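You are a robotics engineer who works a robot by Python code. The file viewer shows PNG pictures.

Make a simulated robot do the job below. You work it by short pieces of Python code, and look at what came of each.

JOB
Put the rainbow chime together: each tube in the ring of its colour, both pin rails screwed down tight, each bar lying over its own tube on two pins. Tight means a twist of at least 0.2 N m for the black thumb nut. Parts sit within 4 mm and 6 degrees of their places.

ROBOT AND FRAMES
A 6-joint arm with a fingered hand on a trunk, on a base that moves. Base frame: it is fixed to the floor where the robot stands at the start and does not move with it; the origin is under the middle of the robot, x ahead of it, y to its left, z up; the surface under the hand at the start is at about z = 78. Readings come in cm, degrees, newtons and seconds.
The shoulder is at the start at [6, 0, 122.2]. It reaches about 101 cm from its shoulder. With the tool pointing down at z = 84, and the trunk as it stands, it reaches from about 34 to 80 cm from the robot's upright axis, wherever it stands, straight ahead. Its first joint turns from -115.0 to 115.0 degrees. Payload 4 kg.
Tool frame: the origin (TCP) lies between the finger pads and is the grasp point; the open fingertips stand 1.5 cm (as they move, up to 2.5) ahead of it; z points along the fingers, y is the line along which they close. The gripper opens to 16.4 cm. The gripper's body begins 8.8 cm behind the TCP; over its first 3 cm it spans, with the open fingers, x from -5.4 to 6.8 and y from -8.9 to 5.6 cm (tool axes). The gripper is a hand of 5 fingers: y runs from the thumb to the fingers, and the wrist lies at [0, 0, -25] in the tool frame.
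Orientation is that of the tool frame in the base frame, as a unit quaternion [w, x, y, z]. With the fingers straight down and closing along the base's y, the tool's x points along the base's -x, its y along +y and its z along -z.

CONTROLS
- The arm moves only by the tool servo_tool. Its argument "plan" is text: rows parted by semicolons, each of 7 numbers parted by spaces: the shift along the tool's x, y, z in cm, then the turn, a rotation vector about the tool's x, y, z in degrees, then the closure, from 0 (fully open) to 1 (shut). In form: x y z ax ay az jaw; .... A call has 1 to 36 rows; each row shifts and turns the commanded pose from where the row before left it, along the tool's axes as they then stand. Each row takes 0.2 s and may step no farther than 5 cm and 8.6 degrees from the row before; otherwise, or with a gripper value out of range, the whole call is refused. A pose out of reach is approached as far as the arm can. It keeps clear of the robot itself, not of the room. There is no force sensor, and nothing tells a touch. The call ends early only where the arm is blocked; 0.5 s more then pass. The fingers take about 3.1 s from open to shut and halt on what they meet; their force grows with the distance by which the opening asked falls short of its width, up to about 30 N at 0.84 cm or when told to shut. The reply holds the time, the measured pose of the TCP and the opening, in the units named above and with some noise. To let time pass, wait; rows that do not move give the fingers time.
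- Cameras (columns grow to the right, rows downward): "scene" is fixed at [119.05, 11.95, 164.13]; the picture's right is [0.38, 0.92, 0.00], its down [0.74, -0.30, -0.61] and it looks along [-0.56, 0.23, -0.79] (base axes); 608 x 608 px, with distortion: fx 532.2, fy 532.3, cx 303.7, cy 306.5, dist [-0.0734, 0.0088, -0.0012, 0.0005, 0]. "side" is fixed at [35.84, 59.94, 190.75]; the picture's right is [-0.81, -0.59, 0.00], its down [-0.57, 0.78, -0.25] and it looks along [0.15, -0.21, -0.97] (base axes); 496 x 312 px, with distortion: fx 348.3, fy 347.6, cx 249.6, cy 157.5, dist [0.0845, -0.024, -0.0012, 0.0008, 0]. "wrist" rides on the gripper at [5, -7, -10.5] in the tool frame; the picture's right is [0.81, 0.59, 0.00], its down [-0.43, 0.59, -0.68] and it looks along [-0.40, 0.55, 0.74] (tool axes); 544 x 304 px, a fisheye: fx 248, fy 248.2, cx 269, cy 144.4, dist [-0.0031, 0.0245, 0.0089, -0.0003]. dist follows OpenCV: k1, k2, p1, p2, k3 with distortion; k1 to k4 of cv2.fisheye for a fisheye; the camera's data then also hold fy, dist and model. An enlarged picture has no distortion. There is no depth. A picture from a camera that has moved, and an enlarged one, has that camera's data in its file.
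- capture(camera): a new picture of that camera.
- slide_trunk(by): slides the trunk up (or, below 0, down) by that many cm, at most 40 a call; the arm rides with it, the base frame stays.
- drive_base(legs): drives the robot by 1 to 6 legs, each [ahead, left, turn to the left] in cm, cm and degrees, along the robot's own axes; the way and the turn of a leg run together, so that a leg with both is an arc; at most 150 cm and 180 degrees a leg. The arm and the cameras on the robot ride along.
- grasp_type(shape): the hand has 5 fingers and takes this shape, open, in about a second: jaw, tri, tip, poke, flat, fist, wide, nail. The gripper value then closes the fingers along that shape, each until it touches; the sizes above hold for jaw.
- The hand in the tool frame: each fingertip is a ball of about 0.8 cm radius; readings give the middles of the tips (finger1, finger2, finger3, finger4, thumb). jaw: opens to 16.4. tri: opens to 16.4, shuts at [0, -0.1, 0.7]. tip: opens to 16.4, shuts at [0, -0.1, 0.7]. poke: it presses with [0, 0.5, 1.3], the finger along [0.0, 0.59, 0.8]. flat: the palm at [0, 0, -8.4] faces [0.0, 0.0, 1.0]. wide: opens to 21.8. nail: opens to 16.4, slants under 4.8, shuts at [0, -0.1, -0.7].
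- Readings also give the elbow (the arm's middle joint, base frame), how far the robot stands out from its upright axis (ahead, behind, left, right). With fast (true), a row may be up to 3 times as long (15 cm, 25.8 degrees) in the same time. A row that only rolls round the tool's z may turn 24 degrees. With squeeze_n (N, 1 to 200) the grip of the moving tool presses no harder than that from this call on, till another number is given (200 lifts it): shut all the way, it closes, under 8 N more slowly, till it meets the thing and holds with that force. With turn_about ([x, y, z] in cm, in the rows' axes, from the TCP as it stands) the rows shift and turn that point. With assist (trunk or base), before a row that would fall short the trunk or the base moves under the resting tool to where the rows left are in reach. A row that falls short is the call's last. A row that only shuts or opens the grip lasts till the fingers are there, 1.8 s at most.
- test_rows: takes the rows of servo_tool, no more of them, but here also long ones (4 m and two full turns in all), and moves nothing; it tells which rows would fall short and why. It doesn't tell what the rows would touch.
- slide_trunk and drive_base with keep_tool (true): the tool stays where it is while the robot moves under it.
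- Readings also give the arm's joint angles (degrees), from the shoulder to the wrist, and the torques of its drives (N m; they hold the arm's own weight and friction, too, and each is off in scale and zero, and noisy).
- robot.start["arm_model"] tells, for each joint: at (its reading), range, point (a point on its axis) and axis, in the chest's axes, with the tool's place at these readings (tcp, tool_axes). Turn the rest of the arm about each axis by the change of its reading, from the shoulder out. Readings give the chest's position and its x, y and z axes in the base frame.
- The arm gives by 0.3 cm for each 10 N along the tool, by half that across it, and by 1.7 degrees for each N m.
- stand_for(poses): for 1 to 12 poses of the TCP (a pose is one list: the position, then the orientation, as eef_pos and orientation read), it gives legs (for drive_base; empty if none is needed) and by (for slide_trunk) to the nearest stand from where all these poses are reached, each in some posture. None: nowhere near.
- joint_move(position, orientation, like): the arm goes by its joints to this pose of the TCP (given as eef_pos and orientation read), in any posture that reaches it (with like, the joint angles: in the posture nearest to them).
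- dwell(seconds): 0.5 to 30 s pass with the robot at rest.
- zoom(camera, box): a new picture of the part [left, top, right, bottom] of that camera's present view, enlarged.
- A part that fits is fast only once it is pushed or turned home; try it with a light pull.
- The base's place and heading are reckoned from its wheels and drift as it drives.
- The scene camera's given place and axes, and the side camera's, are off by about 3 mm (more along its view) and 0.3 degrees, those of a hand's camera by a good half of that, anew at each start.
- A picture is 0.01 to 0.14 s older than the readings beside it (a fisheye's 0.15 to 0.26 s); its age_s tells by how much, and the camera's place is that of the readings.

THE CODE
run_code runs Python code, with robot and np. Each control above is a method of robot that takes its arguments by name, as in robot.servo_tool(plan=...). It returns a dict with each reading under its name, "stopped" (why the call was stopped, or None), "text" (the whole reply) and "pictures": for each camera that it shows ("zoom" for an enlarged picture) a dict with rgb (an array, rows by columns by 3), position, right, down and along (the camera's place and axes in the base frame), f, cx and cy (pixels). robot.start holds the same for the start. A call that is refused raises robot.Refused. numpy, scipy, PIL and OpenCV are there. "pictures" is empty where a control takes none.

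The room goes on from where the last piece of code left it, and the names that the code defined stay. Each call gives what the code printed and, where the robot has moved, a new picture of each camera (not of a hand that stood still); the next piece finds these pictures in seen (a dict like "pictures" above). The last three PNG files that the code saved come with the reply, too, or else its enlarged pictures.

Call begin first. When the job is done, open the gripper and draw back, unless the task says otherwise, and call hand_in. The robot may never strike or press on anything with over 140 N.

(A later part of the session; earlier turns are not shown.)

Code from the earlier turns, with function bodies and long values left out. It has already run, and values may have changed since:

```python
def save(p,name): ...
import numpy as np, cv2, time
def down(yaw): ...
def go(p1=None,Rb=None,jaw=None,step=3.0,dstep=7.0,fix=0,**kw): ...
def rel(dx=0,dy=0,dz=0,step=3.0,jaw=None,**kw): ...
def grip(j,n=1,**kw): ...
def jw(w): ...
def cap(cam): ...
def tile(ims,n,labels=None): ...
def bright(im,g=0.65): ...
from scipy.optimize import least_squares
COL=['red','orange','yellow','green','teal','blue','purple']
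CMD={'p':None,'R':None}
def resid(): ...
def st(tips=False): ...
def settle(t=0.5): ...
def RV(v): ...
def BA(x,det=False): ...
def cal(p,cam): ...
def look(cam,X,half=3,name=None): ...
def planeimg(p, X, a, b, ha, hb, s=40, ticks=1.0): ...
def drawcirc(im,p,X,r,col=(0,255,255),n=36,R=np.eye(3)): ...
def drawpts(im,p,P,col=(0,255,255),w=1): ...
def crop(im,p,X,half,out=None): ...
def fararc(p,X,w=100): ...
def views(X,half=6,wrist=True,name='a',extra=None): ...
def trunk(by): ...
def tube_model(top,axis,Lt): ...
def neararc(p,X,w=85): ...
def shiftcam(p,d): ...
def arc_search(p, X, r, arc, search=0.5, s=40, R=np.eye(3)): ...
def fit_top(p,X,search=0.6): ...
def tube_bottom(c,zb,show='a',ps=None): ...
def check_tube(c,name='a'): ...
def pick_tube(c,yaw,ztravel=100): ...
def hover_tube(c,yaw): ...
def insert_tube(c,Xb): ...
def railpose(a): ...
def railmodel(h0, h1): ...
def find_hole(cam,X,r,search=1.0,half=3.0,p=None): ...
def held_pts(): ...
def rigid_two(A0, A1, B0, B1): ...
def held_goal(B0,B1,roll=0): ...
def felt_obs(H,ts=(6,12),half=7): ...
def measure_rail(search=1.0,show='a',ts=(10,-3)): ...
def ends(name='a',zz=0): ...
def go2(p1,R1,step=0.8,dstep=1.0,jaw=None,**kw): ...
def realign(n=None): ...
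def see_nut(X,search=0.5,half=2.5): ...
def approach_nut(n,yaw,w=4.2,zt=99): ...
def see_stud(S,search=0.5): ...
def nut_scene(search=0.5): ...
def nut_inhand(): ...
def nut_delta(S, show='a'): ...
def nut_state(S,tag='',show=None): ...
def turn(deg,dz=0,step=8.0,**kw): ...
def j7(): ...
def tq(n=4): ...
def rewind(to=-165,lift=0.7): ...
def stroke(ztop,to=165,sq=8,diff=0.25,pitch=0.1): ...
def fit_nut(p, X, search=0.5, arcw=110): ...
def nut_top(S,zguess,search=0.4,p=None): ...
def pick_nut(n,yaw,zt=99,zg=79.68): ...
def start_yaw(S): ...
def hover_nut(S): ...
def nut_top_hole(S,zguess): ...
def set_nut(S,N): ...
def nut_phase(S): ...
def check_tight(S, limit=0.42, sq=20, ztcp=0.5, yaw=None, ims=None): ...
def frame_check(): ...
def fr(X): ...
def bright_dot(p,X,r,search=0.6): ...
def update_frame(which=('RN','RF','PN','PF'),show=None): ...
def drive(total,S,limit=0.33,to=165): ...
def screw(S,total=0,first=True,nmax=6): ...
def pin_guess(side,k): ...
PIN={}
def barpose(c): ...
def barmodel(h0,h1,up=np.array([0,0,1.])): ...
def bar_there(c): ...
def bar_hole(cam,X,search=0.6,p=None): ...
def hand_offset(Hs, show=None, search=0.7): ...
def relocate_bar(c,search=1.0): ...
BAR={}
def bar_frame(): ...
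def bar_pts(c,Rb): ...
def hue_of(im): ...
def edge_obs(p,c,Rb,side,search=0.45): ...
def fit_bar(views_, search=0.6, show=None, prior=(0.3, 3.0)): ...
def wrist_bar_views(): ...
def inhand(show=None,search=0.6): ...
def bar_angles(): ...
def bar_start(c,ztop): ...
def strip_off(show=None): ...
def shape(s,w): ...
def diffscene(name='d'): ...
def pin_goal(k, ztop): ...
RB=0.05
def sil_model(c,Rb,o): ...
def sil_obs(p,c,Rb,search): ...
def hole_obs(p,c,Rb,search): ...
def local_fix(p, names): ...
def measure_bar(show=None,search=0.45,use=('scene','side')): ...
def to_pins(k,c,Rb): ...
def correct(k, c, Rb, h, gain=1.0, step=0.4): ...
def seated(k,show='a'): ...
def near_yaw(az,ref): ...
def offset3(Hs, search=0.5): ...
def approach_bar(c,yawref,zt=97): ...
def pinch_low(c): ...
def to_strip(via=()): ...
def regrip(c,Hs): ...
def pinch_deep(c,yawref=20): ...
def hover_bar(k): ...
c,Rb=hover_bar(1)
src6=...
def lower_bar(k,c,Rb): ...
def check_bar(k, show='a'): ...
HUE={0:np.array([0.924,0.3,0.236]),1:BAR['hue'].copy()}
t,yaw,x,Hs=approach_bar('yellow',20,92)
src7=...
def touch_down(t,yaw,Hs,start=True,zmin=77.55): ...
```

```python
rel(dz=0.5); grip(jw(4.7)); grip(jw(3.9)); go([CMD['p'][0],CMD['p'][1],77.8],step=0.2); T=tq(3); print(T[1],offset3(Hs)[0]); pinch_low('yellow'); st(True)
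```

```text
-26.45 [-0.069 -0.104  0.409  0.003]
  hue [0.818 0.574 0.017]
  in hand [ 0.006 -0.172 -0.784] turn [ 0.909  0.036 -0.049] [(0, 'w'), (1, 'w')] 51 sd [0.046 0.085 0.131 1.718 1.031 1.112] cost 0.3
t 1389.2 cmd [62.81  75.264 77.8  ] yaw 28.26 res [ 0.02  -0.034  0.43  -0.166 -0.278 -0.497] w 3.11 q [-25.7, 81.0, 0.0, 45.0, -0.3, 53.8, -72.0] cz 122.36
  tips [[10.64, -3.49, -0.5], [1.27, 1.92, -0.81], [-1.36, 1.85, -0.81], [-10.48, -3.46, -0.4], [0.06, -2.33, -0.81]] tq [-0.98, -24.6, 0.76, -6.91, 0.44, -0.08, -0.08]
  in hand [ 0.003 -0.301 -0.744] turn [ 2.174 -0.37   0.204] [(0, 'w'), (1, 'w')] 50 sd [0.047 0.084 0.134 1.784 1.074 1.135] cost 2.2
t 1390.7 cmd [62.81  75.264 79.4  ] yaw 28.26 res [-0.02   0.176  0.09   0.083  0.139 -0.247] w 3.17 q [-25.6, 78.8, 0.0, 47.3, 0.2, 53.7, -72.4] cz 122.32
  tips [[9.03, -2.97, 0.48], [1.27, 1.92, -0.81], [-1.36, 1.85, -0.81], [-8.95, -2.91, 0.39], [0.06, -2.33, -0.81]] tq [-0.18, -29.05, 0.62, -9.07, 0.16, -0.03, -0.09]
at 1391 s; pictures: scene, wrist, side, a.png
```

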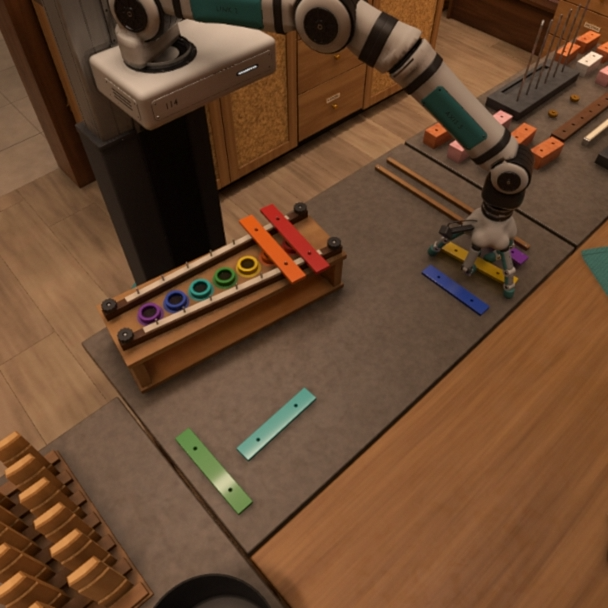

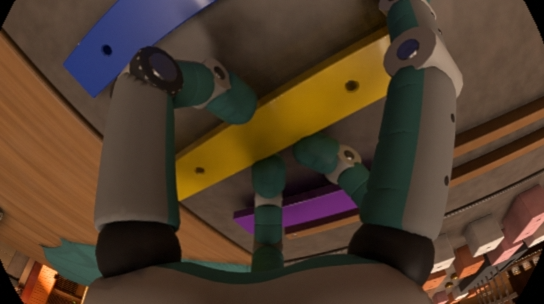

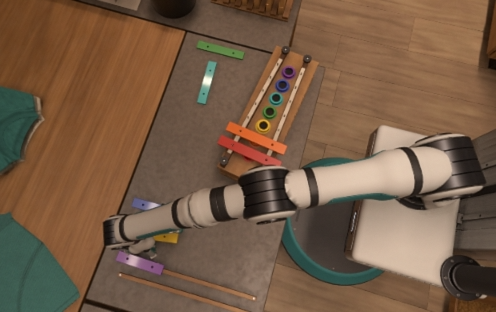

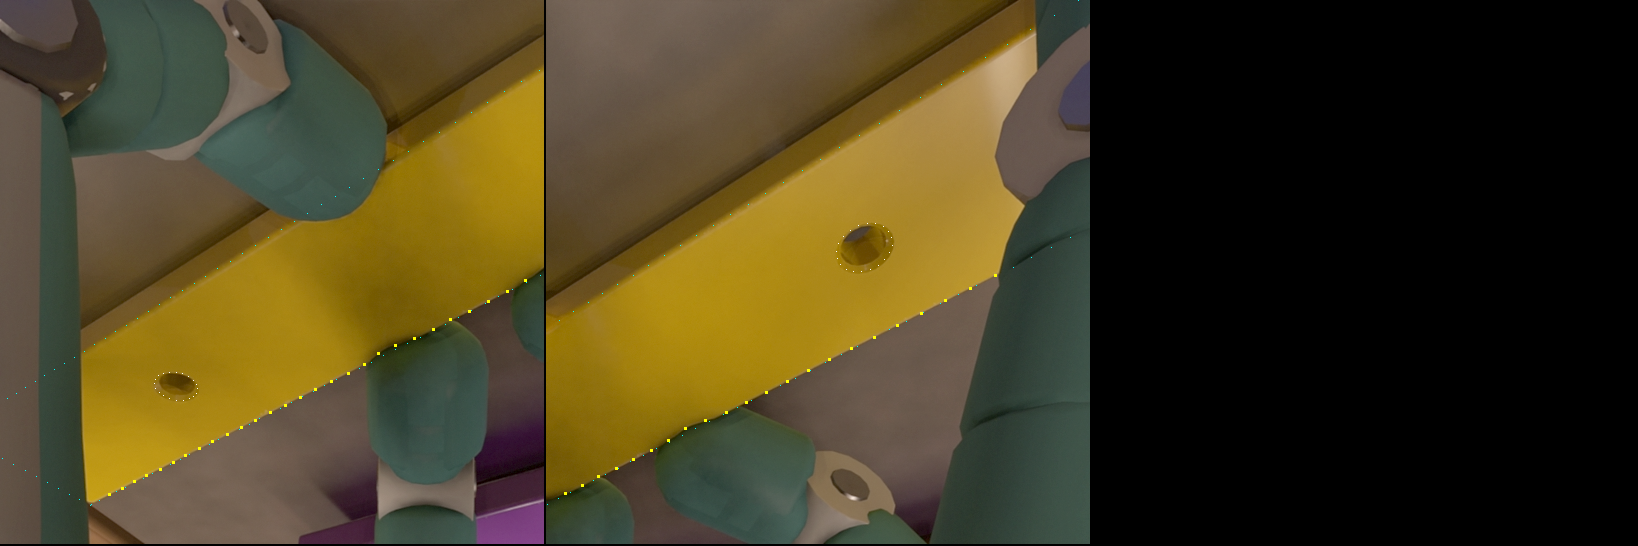

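```python
go([CMD['p'][0],CMD['p'][1],81.9],step=0.8); Hs=to_strip(via=[([45,70,81.9],22)]); regrip('yellow',Hs); HUE[2]=BAR['hue'].copy(); c,Rb=hover_bar(2)
```

```text
in hand [-0.003 -0.33  -0.67 ] turn [ 3.624 -0.166  0.162] [(0, 'w'), (1, 'w')] 48 sd [0.04  0.088 0.137 1.739 1.13  1.134] cost 2.5
  in hand [ 0.001 -0.343 -0.708] turn [ 5.164 -0.214 -0.118] [(0, 'w'), (1, 'w')] 48 sd [0.039 0.089 0.14  1.758 1.166 1.147] cost 3.3
  in hand [ 0.003 -0.346 -0.72 ] turn [ 4.701 -0.21  -0.221] [(0, 'w'), (1, 'w')] 50 sd [0.037 0.085 0.13  1.58  1.134 1.054] cost 2.4
t 1400.0 cmd [37.46  75.251 79.452] yaw 20.20 res [-0.03   0.129  0.018  0.133 -0.093 -0.164] w 3.09 q [-44.6, 58.0, 0.0, 91.7, 0.1, 30.0, -45.5] cz 122.29
  tips [[9.03, -2.97, 0.48], [1.37, 1.82, -0.75], [-1.4, 1.9, -0.74], [-8.95, -2.83, 0.51], [-0.04, -2.29, -0.82]] tq [-0.06, -24.7, 0.36, -6.21, 0.18, 0.03, -0.05]
  in hand [-0.005 -0.389 -0.515] turn [ 2.254  0.868 -0.682] [(0, 'w'), (1, 'w')] 51 sd [0.039 0.104 0.169 2.187 1.259 1.244] cost 0.8
  on the strip [(array([-0.068, -0.194,  0.   ]), 0.91), (array([-0.158, -0.089,  0.   ]), 1.14)]
  off the strip line -0.14 yaw 20.1
  offset [-0.023 -0.074  0.252 -0.025] 2
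  offset [ 0.03  -0.145  0.33  -0.062] 2
  hue [0.814 0.578 0.051]
  in hand [-0.051 -0.402  0.229] turn [ 0.876 -0.24   0.182] [(0, 'w'), (1, 'w')] 53 sd [0.036 0.081 0.134 1.779 1.146 1.019] cost 0.4
t 1417.4 cmd [37.404 75.321 80.05 ] yaw 20.14 res [-0.004  0.039  0.26   0.133 -0.093  0.011] w 3.15 q [-44.7, 57.2, 0.0, 92.1, 0.1, 30.3, -45.5] cz 122.29
  tips [[9.3, -3.03, 0.33], [1.04, 1.66, 0.6], [-1.12, 1.59, 0.56], [-9.98, -3.34, 0.05], [0.0, -2.48, 0.64]] tq [-0.4, -24.39, 0.61, -5.88, 0.18, 0.01, 0.01]
  in hand [-0.116 -0.539  0.187] turn [0.501 0.641 1.874] [(0, 'w'), (1, 'w')] 49 sd [0.037 0.086 0.139 1.74  1.229 1.058] cost 1.8
  in hand [-0.103 -0.523  0.183] turn [0.943 0.73  0.819] [(0, 'w'), (1, 'w')] 50 sd [0.03  0.084 0.135 1.674 1.252 1.013] cost 1.6
   RN [-0.002 -0.003]
   RF [0.005 0.013]
   PN [-0.005 -0.014]
   PF [0.006 0.004]
frame turned -0.59, middle moved [-0.122 -0.044  0.   ] misfit 0.013933839623096134
t 1428.5 cmd [53.128 28.57  94.082] yaw 12.61 res [-0.198  0.15   0.168 -0.185  0.012 -0.098] w 3.32 q [14.1, 22.7, 0.0, 130.0, -0.2, 26.6, -96.3] cz 122.43
  tips [[9.0, -2.97, 0.5], [1.27, 1.69, 0.5], [-1.11, 1.65, 0.58], [-9.98, -3.34, 0.05], [0.08, -2.49, 0.62]] tq [-0.15, -16.78, 0.73, -5.97, 0.22, -0.14, -0.05]
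  seen [('sc', 29, [1]), ('sc', 27, [1]), ('si', 30, [1]), ('si', 17, [1]), ('w', 32, [0]), ('w', 27, [1])] cost 6.8 sd [0.01 0.02 0.03 0.01 0.01 0.02]
  in hand [-0.114 -0.477  0.171] [2.002 1.412 0.717] hand off [-0.259  0.259  0.044 -0.013  0.04  -0.043] res [-0.198  0.15   0.168 -0.185  0.012 -0.098]
  mouths against the pin tips: far [-0.312  0.27   1.233] near [-0.212  0.284  1.361] roll 2.0
  seen [('sc', 28, [1]), ('sc', 28, [1]), ('si', 30, [1]), ('si', 18, [1]), ('w', 32, [0]), ('w', 26, [1])] cost 7.0 sd [0.01 0.01 0.03 0.01 0.01 0.02]
  in hand [-0.123 -0.49   0.181] [1.265 1.548 1.041] hand off [-0.324  0.177  0.107  0.007  0.013 -0.039] res [-0.219  0.089  0.126  0.324 -0.019  0.061]
  mouths against the pin tips: far [-0.101 -0.119  0.442] near [-0.014 -0.046  0.464] roll 1.3
at 1430 s; pictures: scene, wrist, side, b.png, a.png
```

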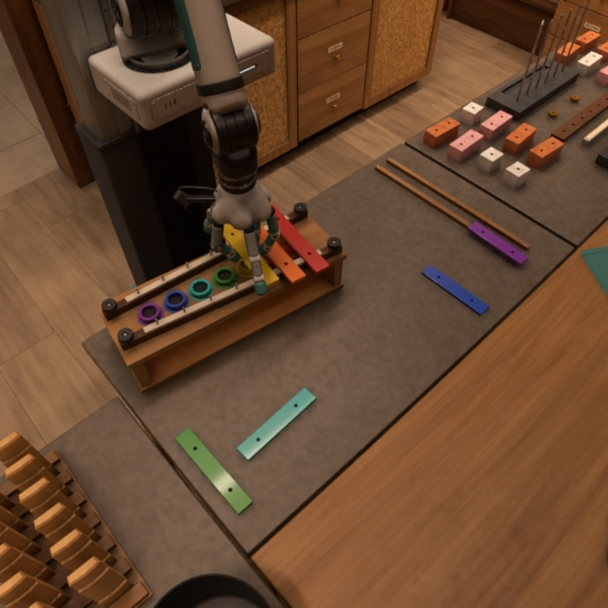

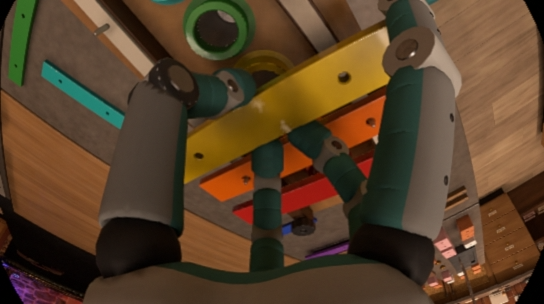

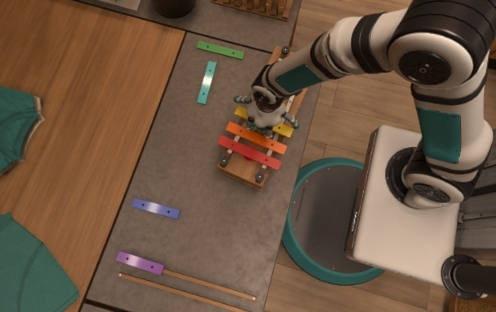

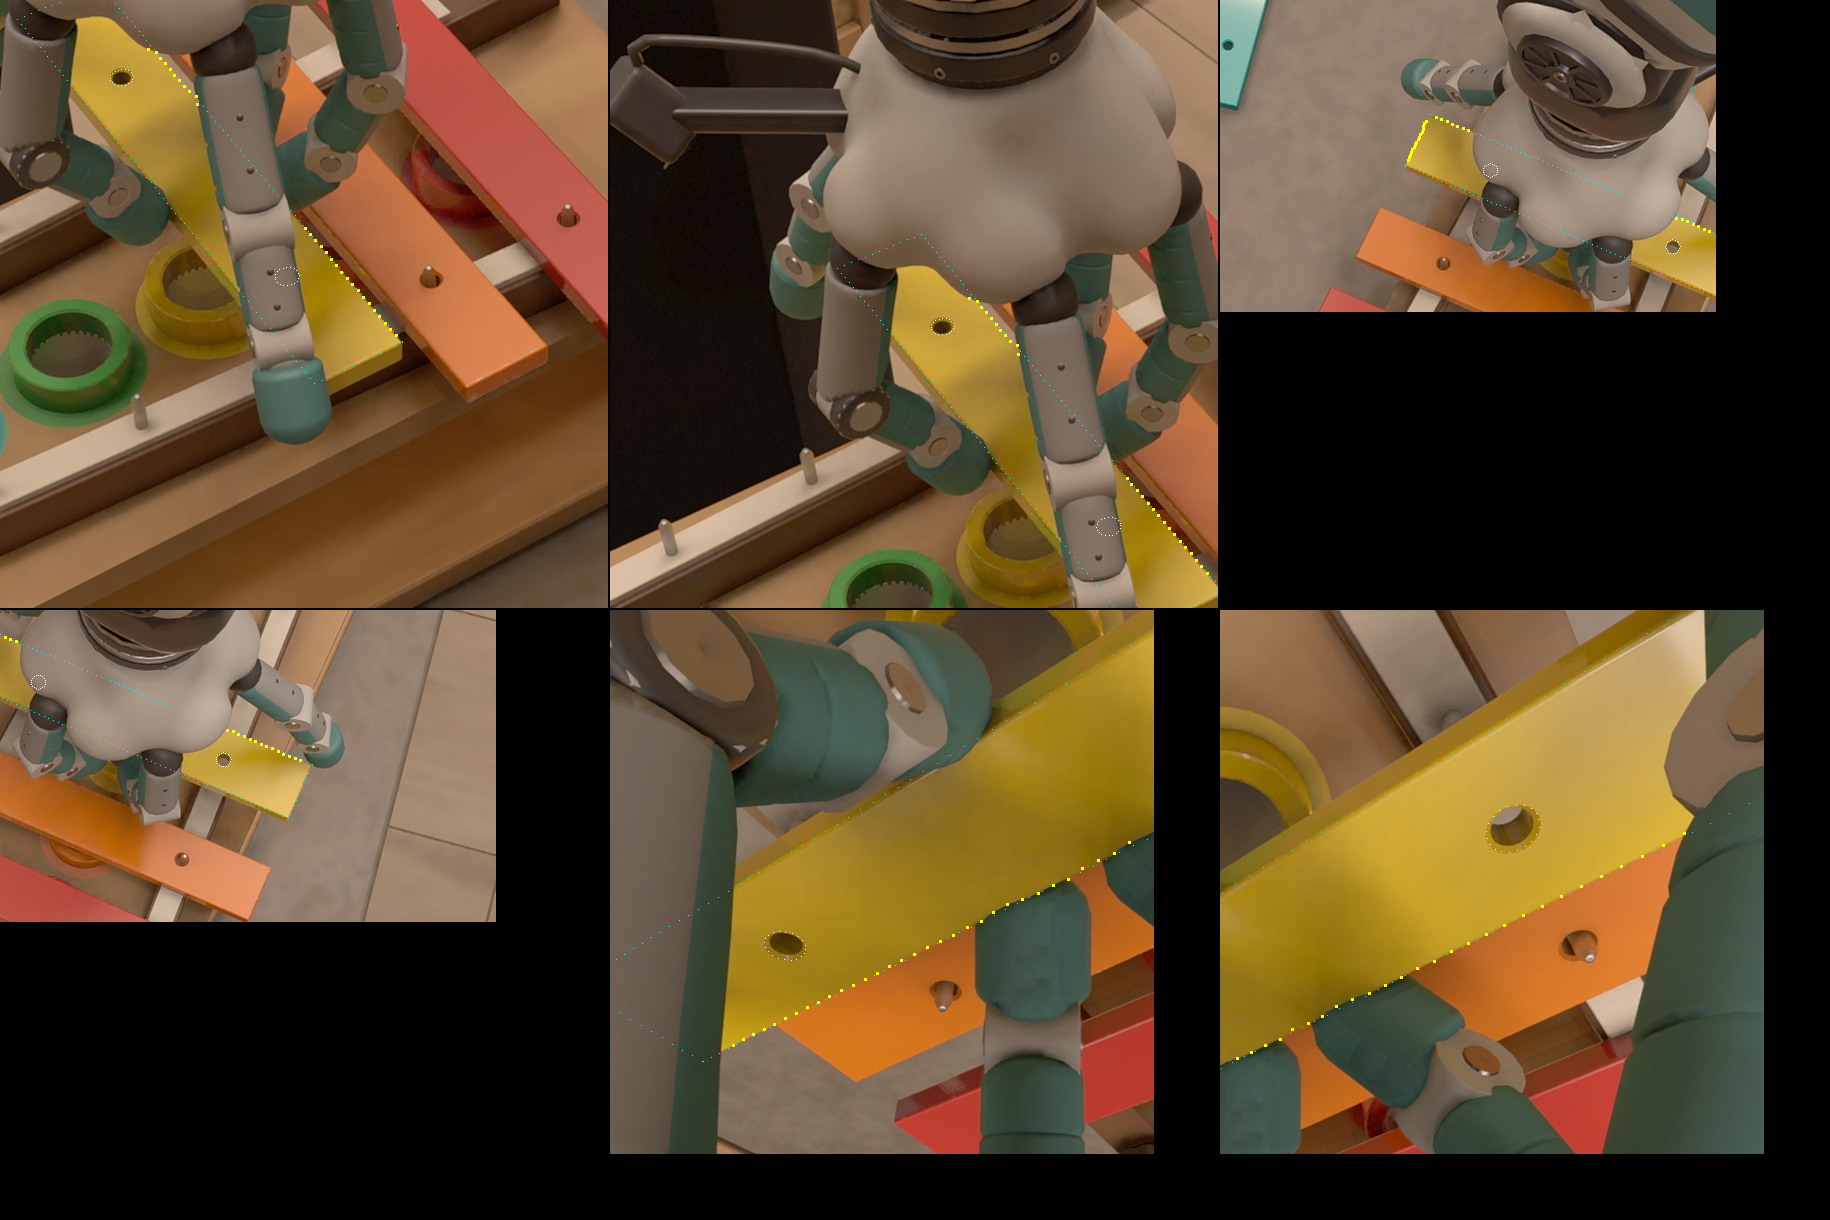

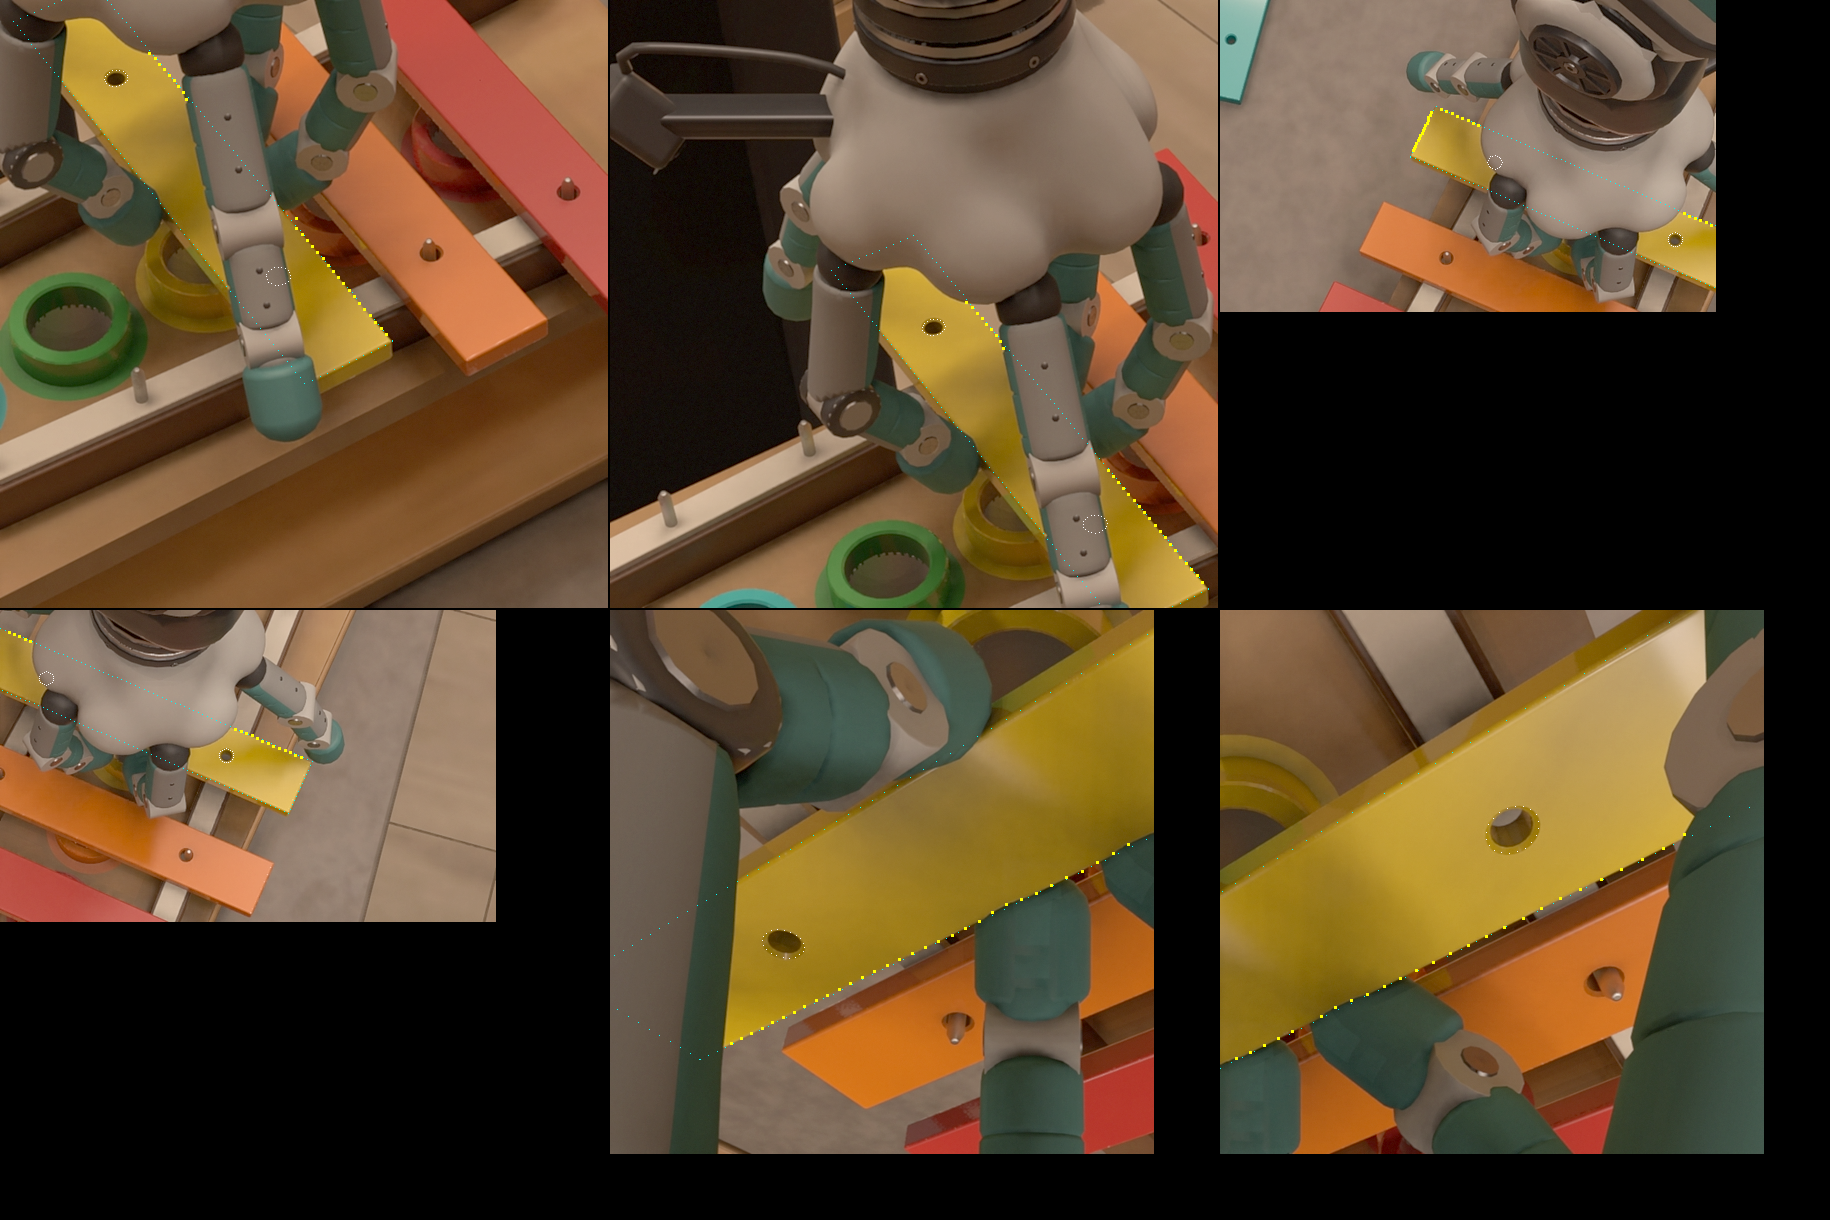

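```python
correct(2,c,Rb,0.3,gain=0.8); c,Rb=measure_bar(None,0.35); e=to_pins(2,c,Rb); st(True)
assert max(np.hypot(*v[:2]) for v in e)<0.17
lower_bar(2,c,Rb); go([CMD['p'][0],CMD['p'][1],101]); go([72,5,101],20); settle(); check_bar(2)
```

```text
seen [('sc', 28, [1]), ('sc', 30, [1]), ('si', 30, [1]), ('si', 18, [1]), ('w', 32, [0]), ('w', 26, [1])] cost 8.0 sd [0.01 0.01 0.03 0.01 0.01 0.03]
  in hand [-0.124 -0.486  0.19 ] [1.082 1.498 1.108] hand off [-0.317  0.167  0.078 -0.005  0.095 -0.221] res [-0.212  0.124  0.16   0.193  0.052 -0.19 ]
  mouths against the pin tips: far [-0.05  -0.058  0.255] near [0.037 0.015 0.268] roll 1.1
t 1431.1 cmd [53.422 28.356 93.03 ] yaw 12.82 res [-0.212  0.124  0.16   0.193  0.052 -0.19 ] w 3.22 q [14.9, 24.1, 0.0, 130.0, 0.9, 24.4, -98.1] cz 122.43
  tips [[9.0, -2.97, 0.5], [1.14, 1.74, 0.47], [-1.11, 1.65, 0.58], [-9.98, -3.34, 0.05], [0.08, -2.49, 0.62]] tq [-0.23, -16.29, 0.68, -5.41, 0.16, -0.13, -0.13]
  seen [('sc', 27, [1]), ('sc', 29, [1]), ('si', 30, [1]), ('si', 18, [1]), ('w', 25, [0]), ('w', 22, [1])] cost 11.2 sd [0.01 0.01 0.03 0.01 0.01 0.02]
  in hand [-0.081 -0.466  0.368] [0.717 3.655 0.48 ] hand off [-0.207  0.136  0.054 -0.012  0.108 -0.23 ] res [-0.135  0.045  0.111  0.039  0.321 -0.272]
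  mouths against the pin tips: far [-0.025  0.019 -0.893] near [ 0.102 -0.063 -0.511] roll 0.7
t 1434.2 cmd [53.425 28.375 92.269] yaw 13.13 res [-0.135  0.045  0.111  0.039  0.321 -0.272] w 2.84 q [14.9, 25.6, 0.0, 129.5, 0.9, 23.6, -98.5] cz 122.43
  tips [[9.0, -2.97, 0.5], [1.13, 1.38, 0.53], [-1.07, 1.44, 0.57], [-9.98, -3.34, 0.05], [-0.05, -2.23, 0.58]] tq [0.02, -17.08, 0.79, -6.97, 0.18, -0.54, -0.09]
t 1435.3 cmd [53.402 28.388 92.091] yaw 13.13 res [-0.002  0.052  0.049  0.039  0.321 -0.272] w 2.76 q [15.0, 26.0, 0.0, 129.4, 0.8, 23.3, -98.6] cz 122.43
  tips [[9.0, -2.97, 0.5], [1.08, 1.43, 0.52], [-1.13, 1.57, 0.59], [-9.98, -3.34, 0.05], [0.0, -2.01, 0.63]] tq [0.07, -17.2, 0.61, -6.38, 0.21, -0.5, -0.09]
t 1437.3 cmd [53.402 28.388 92.091] yaw 13.13 res [ 0.038  0.062  0.059  0.037  0.32  -0.145] w 3.84 q [15.0, 26.0, 0.0, 129.4, 0.9, 23.3, -98.6] cz 122.43
  tips [[11.11, -3.67, -0.9], [1.6, 2.16, 0.59], [-1.59, 2.21, 0.75], [-11.16, -3.61, -0.93], [-0.07, -2.67, 0.78]] tq [-0.14, -15.78, 0.42, -5.08, 0.16, -0.12, -0.12]
   yellow lies off its place by [ 0.012 -0.039 -0.049] turned [-0.32  -0.109  0.59 ] [62, 75, 67, 57]
at 1444 s; pictures: scene, wrist, side, b.png, a.png
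```

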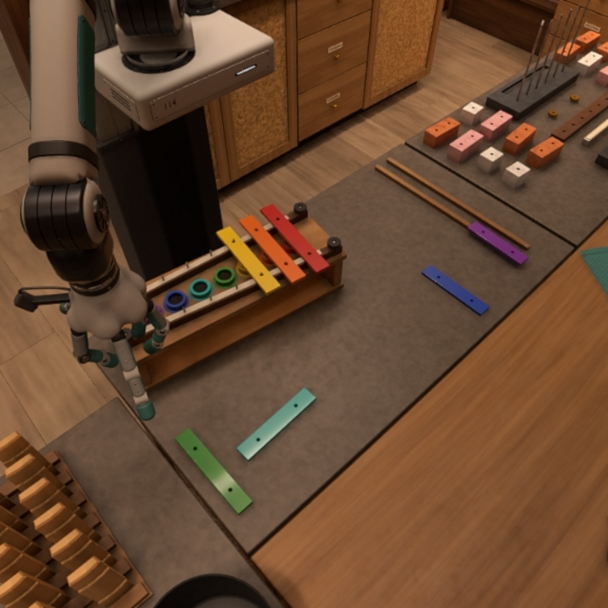

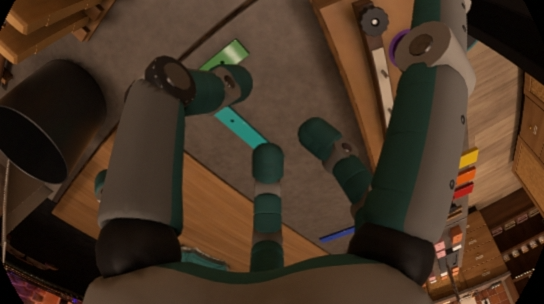

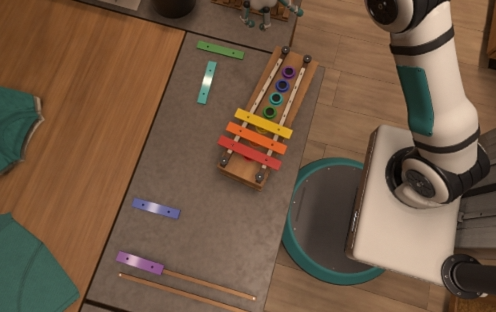

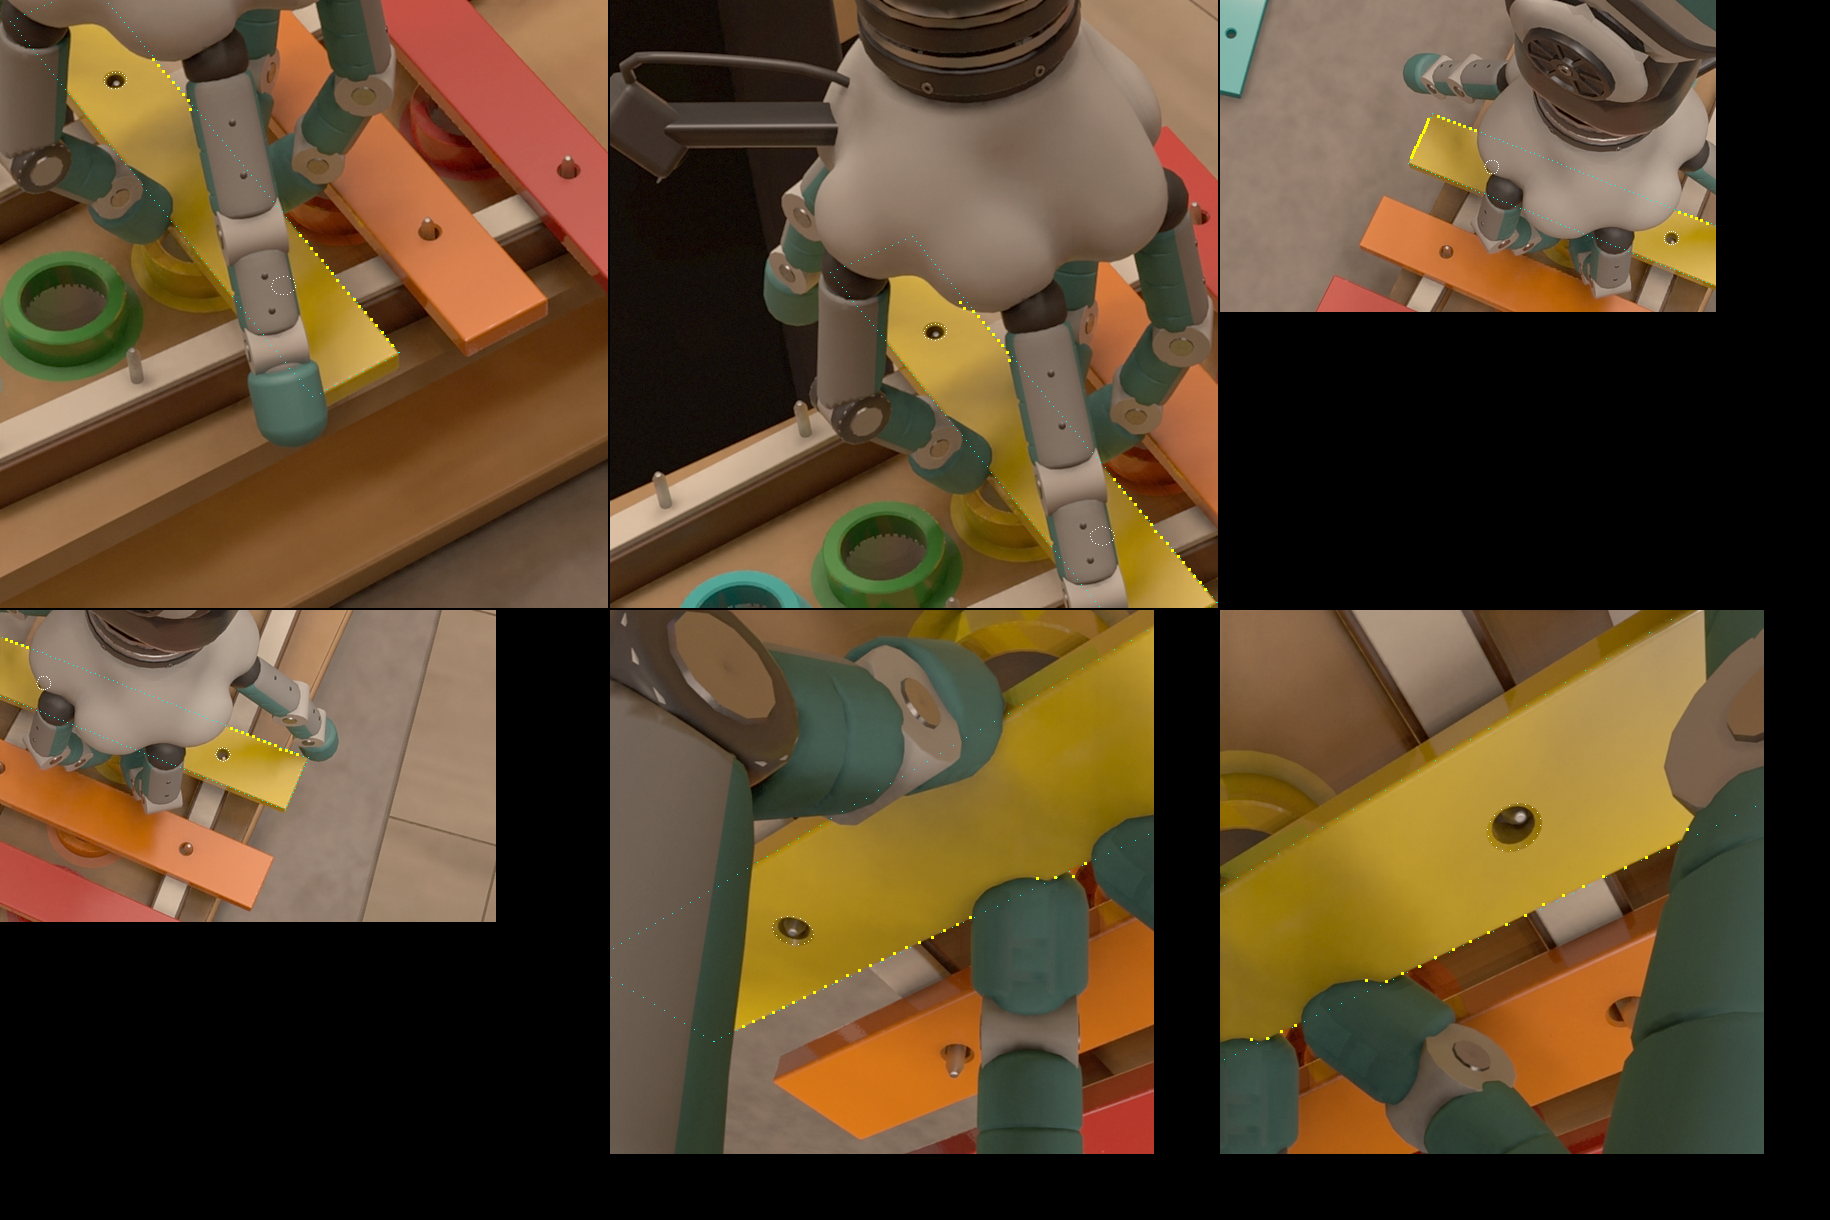

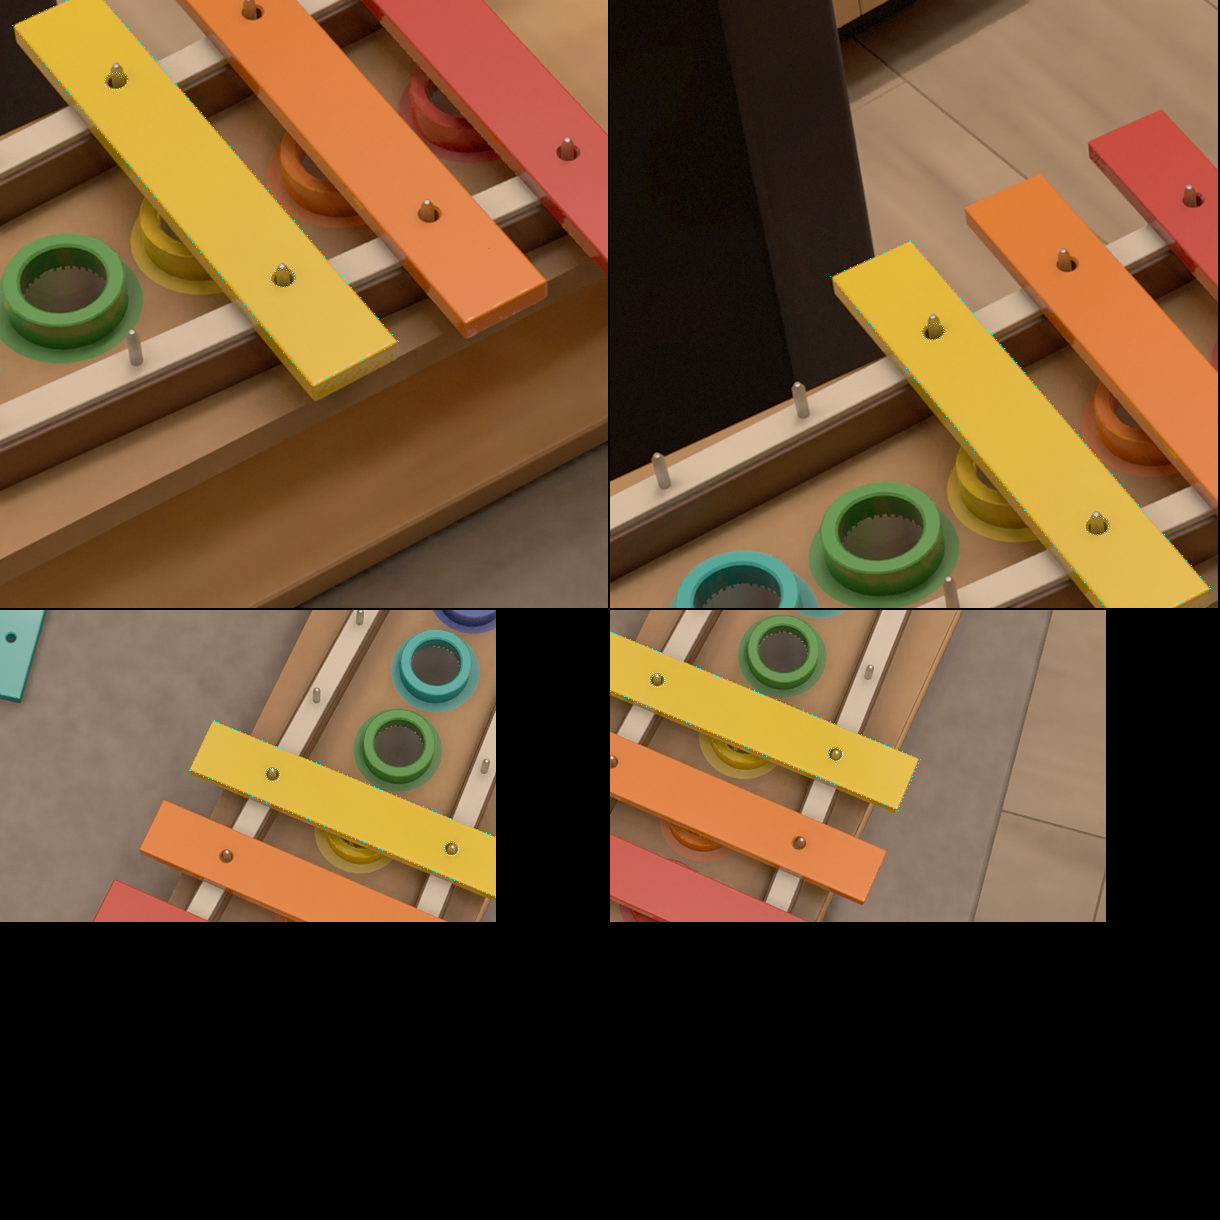

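```python
go([60,45,103],20); settle()
ps=[cal(cap('scene'),'scene'),cal(cap('side'),'side')]
ims=[planeimg(p,[82,8,78.2],[1,0,0],[0,1,0],28,28,s=12,ticks=5) for p in ps]
save(tile(ims,2),'a.png')
print(bar_there('green'),bar_there('teal'),bar_there('blue'),bar_there('purple'))
```

```text
[[0.019 0.021 0.   ]
 [0.012 0.009 0.   ]] [[-0.019 -0.001  0.   ]
 [ 0.016 -0.011  0.   ]] [[ 0.023 -0.015  0.   ]
 [ 0.026 -0.021  0.   ]] [[ 0.02   0.004  0.   ]
 [-0.011 -0.009  0.   ]]
at 1449 s; pictures: scene, wrist, side, a.png
```

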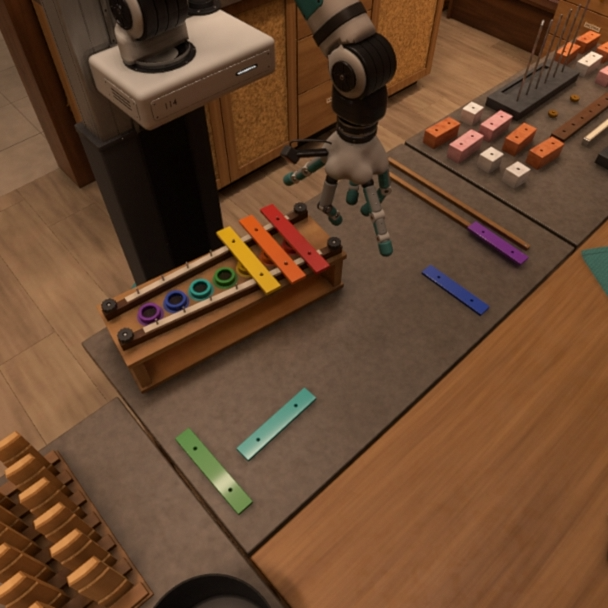

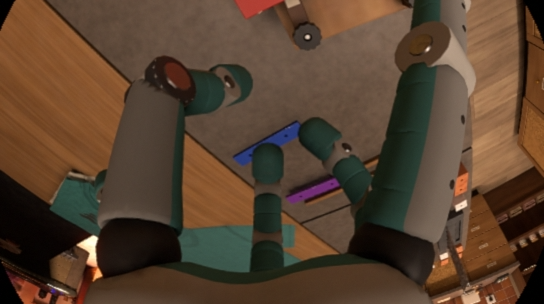

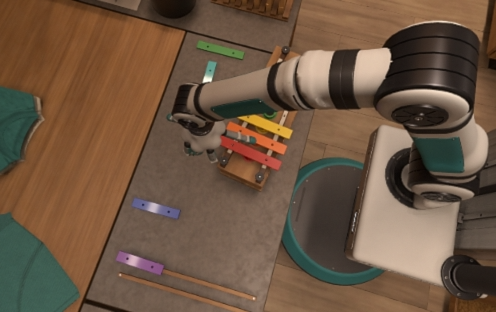

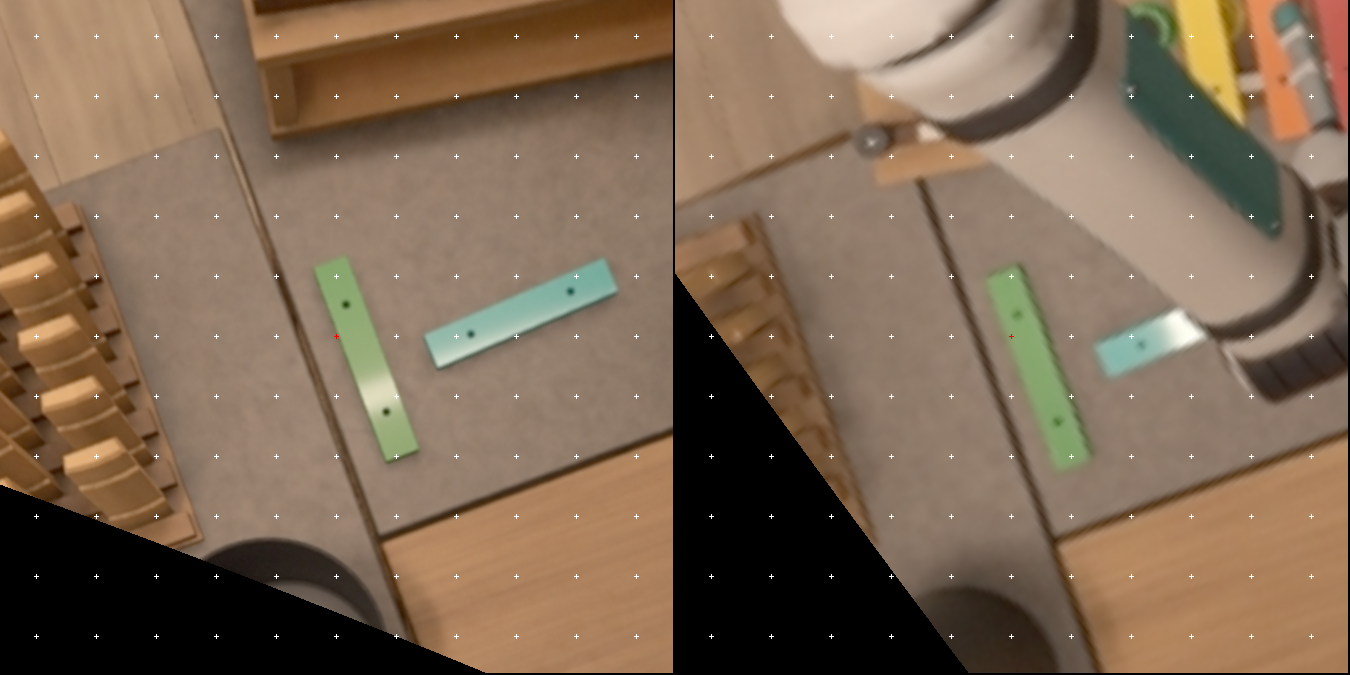

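```python
shape('nail',4.3); t,yaw,x,Hs=approach_bar('green',20,102); grip(jw(3.9))
src8='''
def touch_down(t,yaw,Hs,start=True,zmin=77.55):
    if start: go([t[0],t[1],79.4],yaw,step=0.8); settle(); x,n,fs=offset3(Hs); t=C_TARGET[0]-np.r_[x[:2],0] if n==2 else t; go([t[0],t[1],78.45],yaw,step=0.3)
    Ts=[]
    while True:
        T=tq(3)[1]; x,n,fs=offset3(Hs); z=CMD['p'][2]; zt=z+x[2]; print('   cmd %.2f true %.2f'%(z,zt),x[:2],n,'j2 %.2f'%T,'res z %.2f'%resid()[2])
        if n<2: raise RuntimeError('holes not seen')
        if Ts and T-np.mean(Ts)>(0.7 if zt<78.25 else 1.6): return x
        if zt<78.12 or z-0.1<zmin: return x
        Ts.append(T); rel(dz=-0.1)
C_TARGET=[None]
def low_grasp(c,t,yaw,Hs):
    C,az,L=barpose(c); C_TARGET[0]=C+down(yaw)@np.array([0,0.28,0]); touch_down(t,yaw,Hs); pinch_low(c); st(True)
'''
open('/workdir/runs/start0/lib35.py','w').write(src8); exec(src8)
low_grasp('green',t,yaw,Hs)
```

```text
above green offset [-0.348  0.071  0.124 -0.083] 2 res [-0.194  0.042 -0.024 -0.021  0.112 -0.279]
   cmd 78.45 true 78.61 [-0.312  0.115] 2 j2 -29.16 res z 0.12
   cmd 78.35 true 78.48 [-0.279  0.126] 2 j2 -28.72 res z -0.01
   cmd 78.25 true 78.38 [-0.322  0.134] 2 j2 -29.12 res z 0.10
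   cmd 78.15 true 78.35 [-0.289  0.144] 2 j2 -29.05 res z 0.16
   cmd 78.05 true 78.22 [-0.255  0.153] 2 j2 -28.84 res z 0.08
   cmd 77.95 true 78.14 [-0.253  0.084] 2 j2 -27.98 res z 0.18
  hue [0.403 0.88  0.252]
  in hand [ 0.09  -0.245 -0.776] turn [ 1.293  0.151 -0.249] [(0, 'w'), (1, 'w')] 50 sd [0.036 0.09  0.135 1.798 1.101 1.144] cost 1.0
t 1477.5 cmd [84.432 10.686 77.95 ] yaw 20.72 res [ 0.018 -0.056  0.28  -0.318 -0.175 -0.329] w 3.08 q [31.2, 85.4, 0.0, 36.2, -0.4, 58.1, -121.3] cz 122.36
  tips [[10.39, -3.42, -0.29], [1.26, 1.87, -0.8], [-1.27, 1.97, -0.73], [-10.35, -3.43, -0.25], [-0.06, -2.28, -0.8]] tq [-0.65, -25.82, 0.13, -6.98, 0.3, 0.05, -0.05]
  in hand [ 0.102 -0.363 -0.757] turn [ 3.535 -0.864  0.295] [(0, 'w'), (1, 'w')] 48 sd [0.039 0.093 0.145 1.866 1.259 1.271] cost 3.5
t 1479.0 cmd [84.432 10.686 79.55 ] yaw 20.72 res [-0.102  0.104 -0.07  -0.133  0.092 -0.329] w 3.09 q [31.2, 83.2, 0.0, 38.6, 0.0, 58.2, -121.6] cz 122.36
  tips [[9.95, -3.24, 0.09], [1.26, 1.87, -0.8], [-1.3, 1.77, -0.67], [-10.02, -3.26, 0.01], [0.02, -2.43, -0.77]] tq [-0.38, -29.25, 0.45, -9.44, 0.18, -0.06, -0.06]
at 1479 s; pictures: scene, wrist, side, h.png, a.png
```

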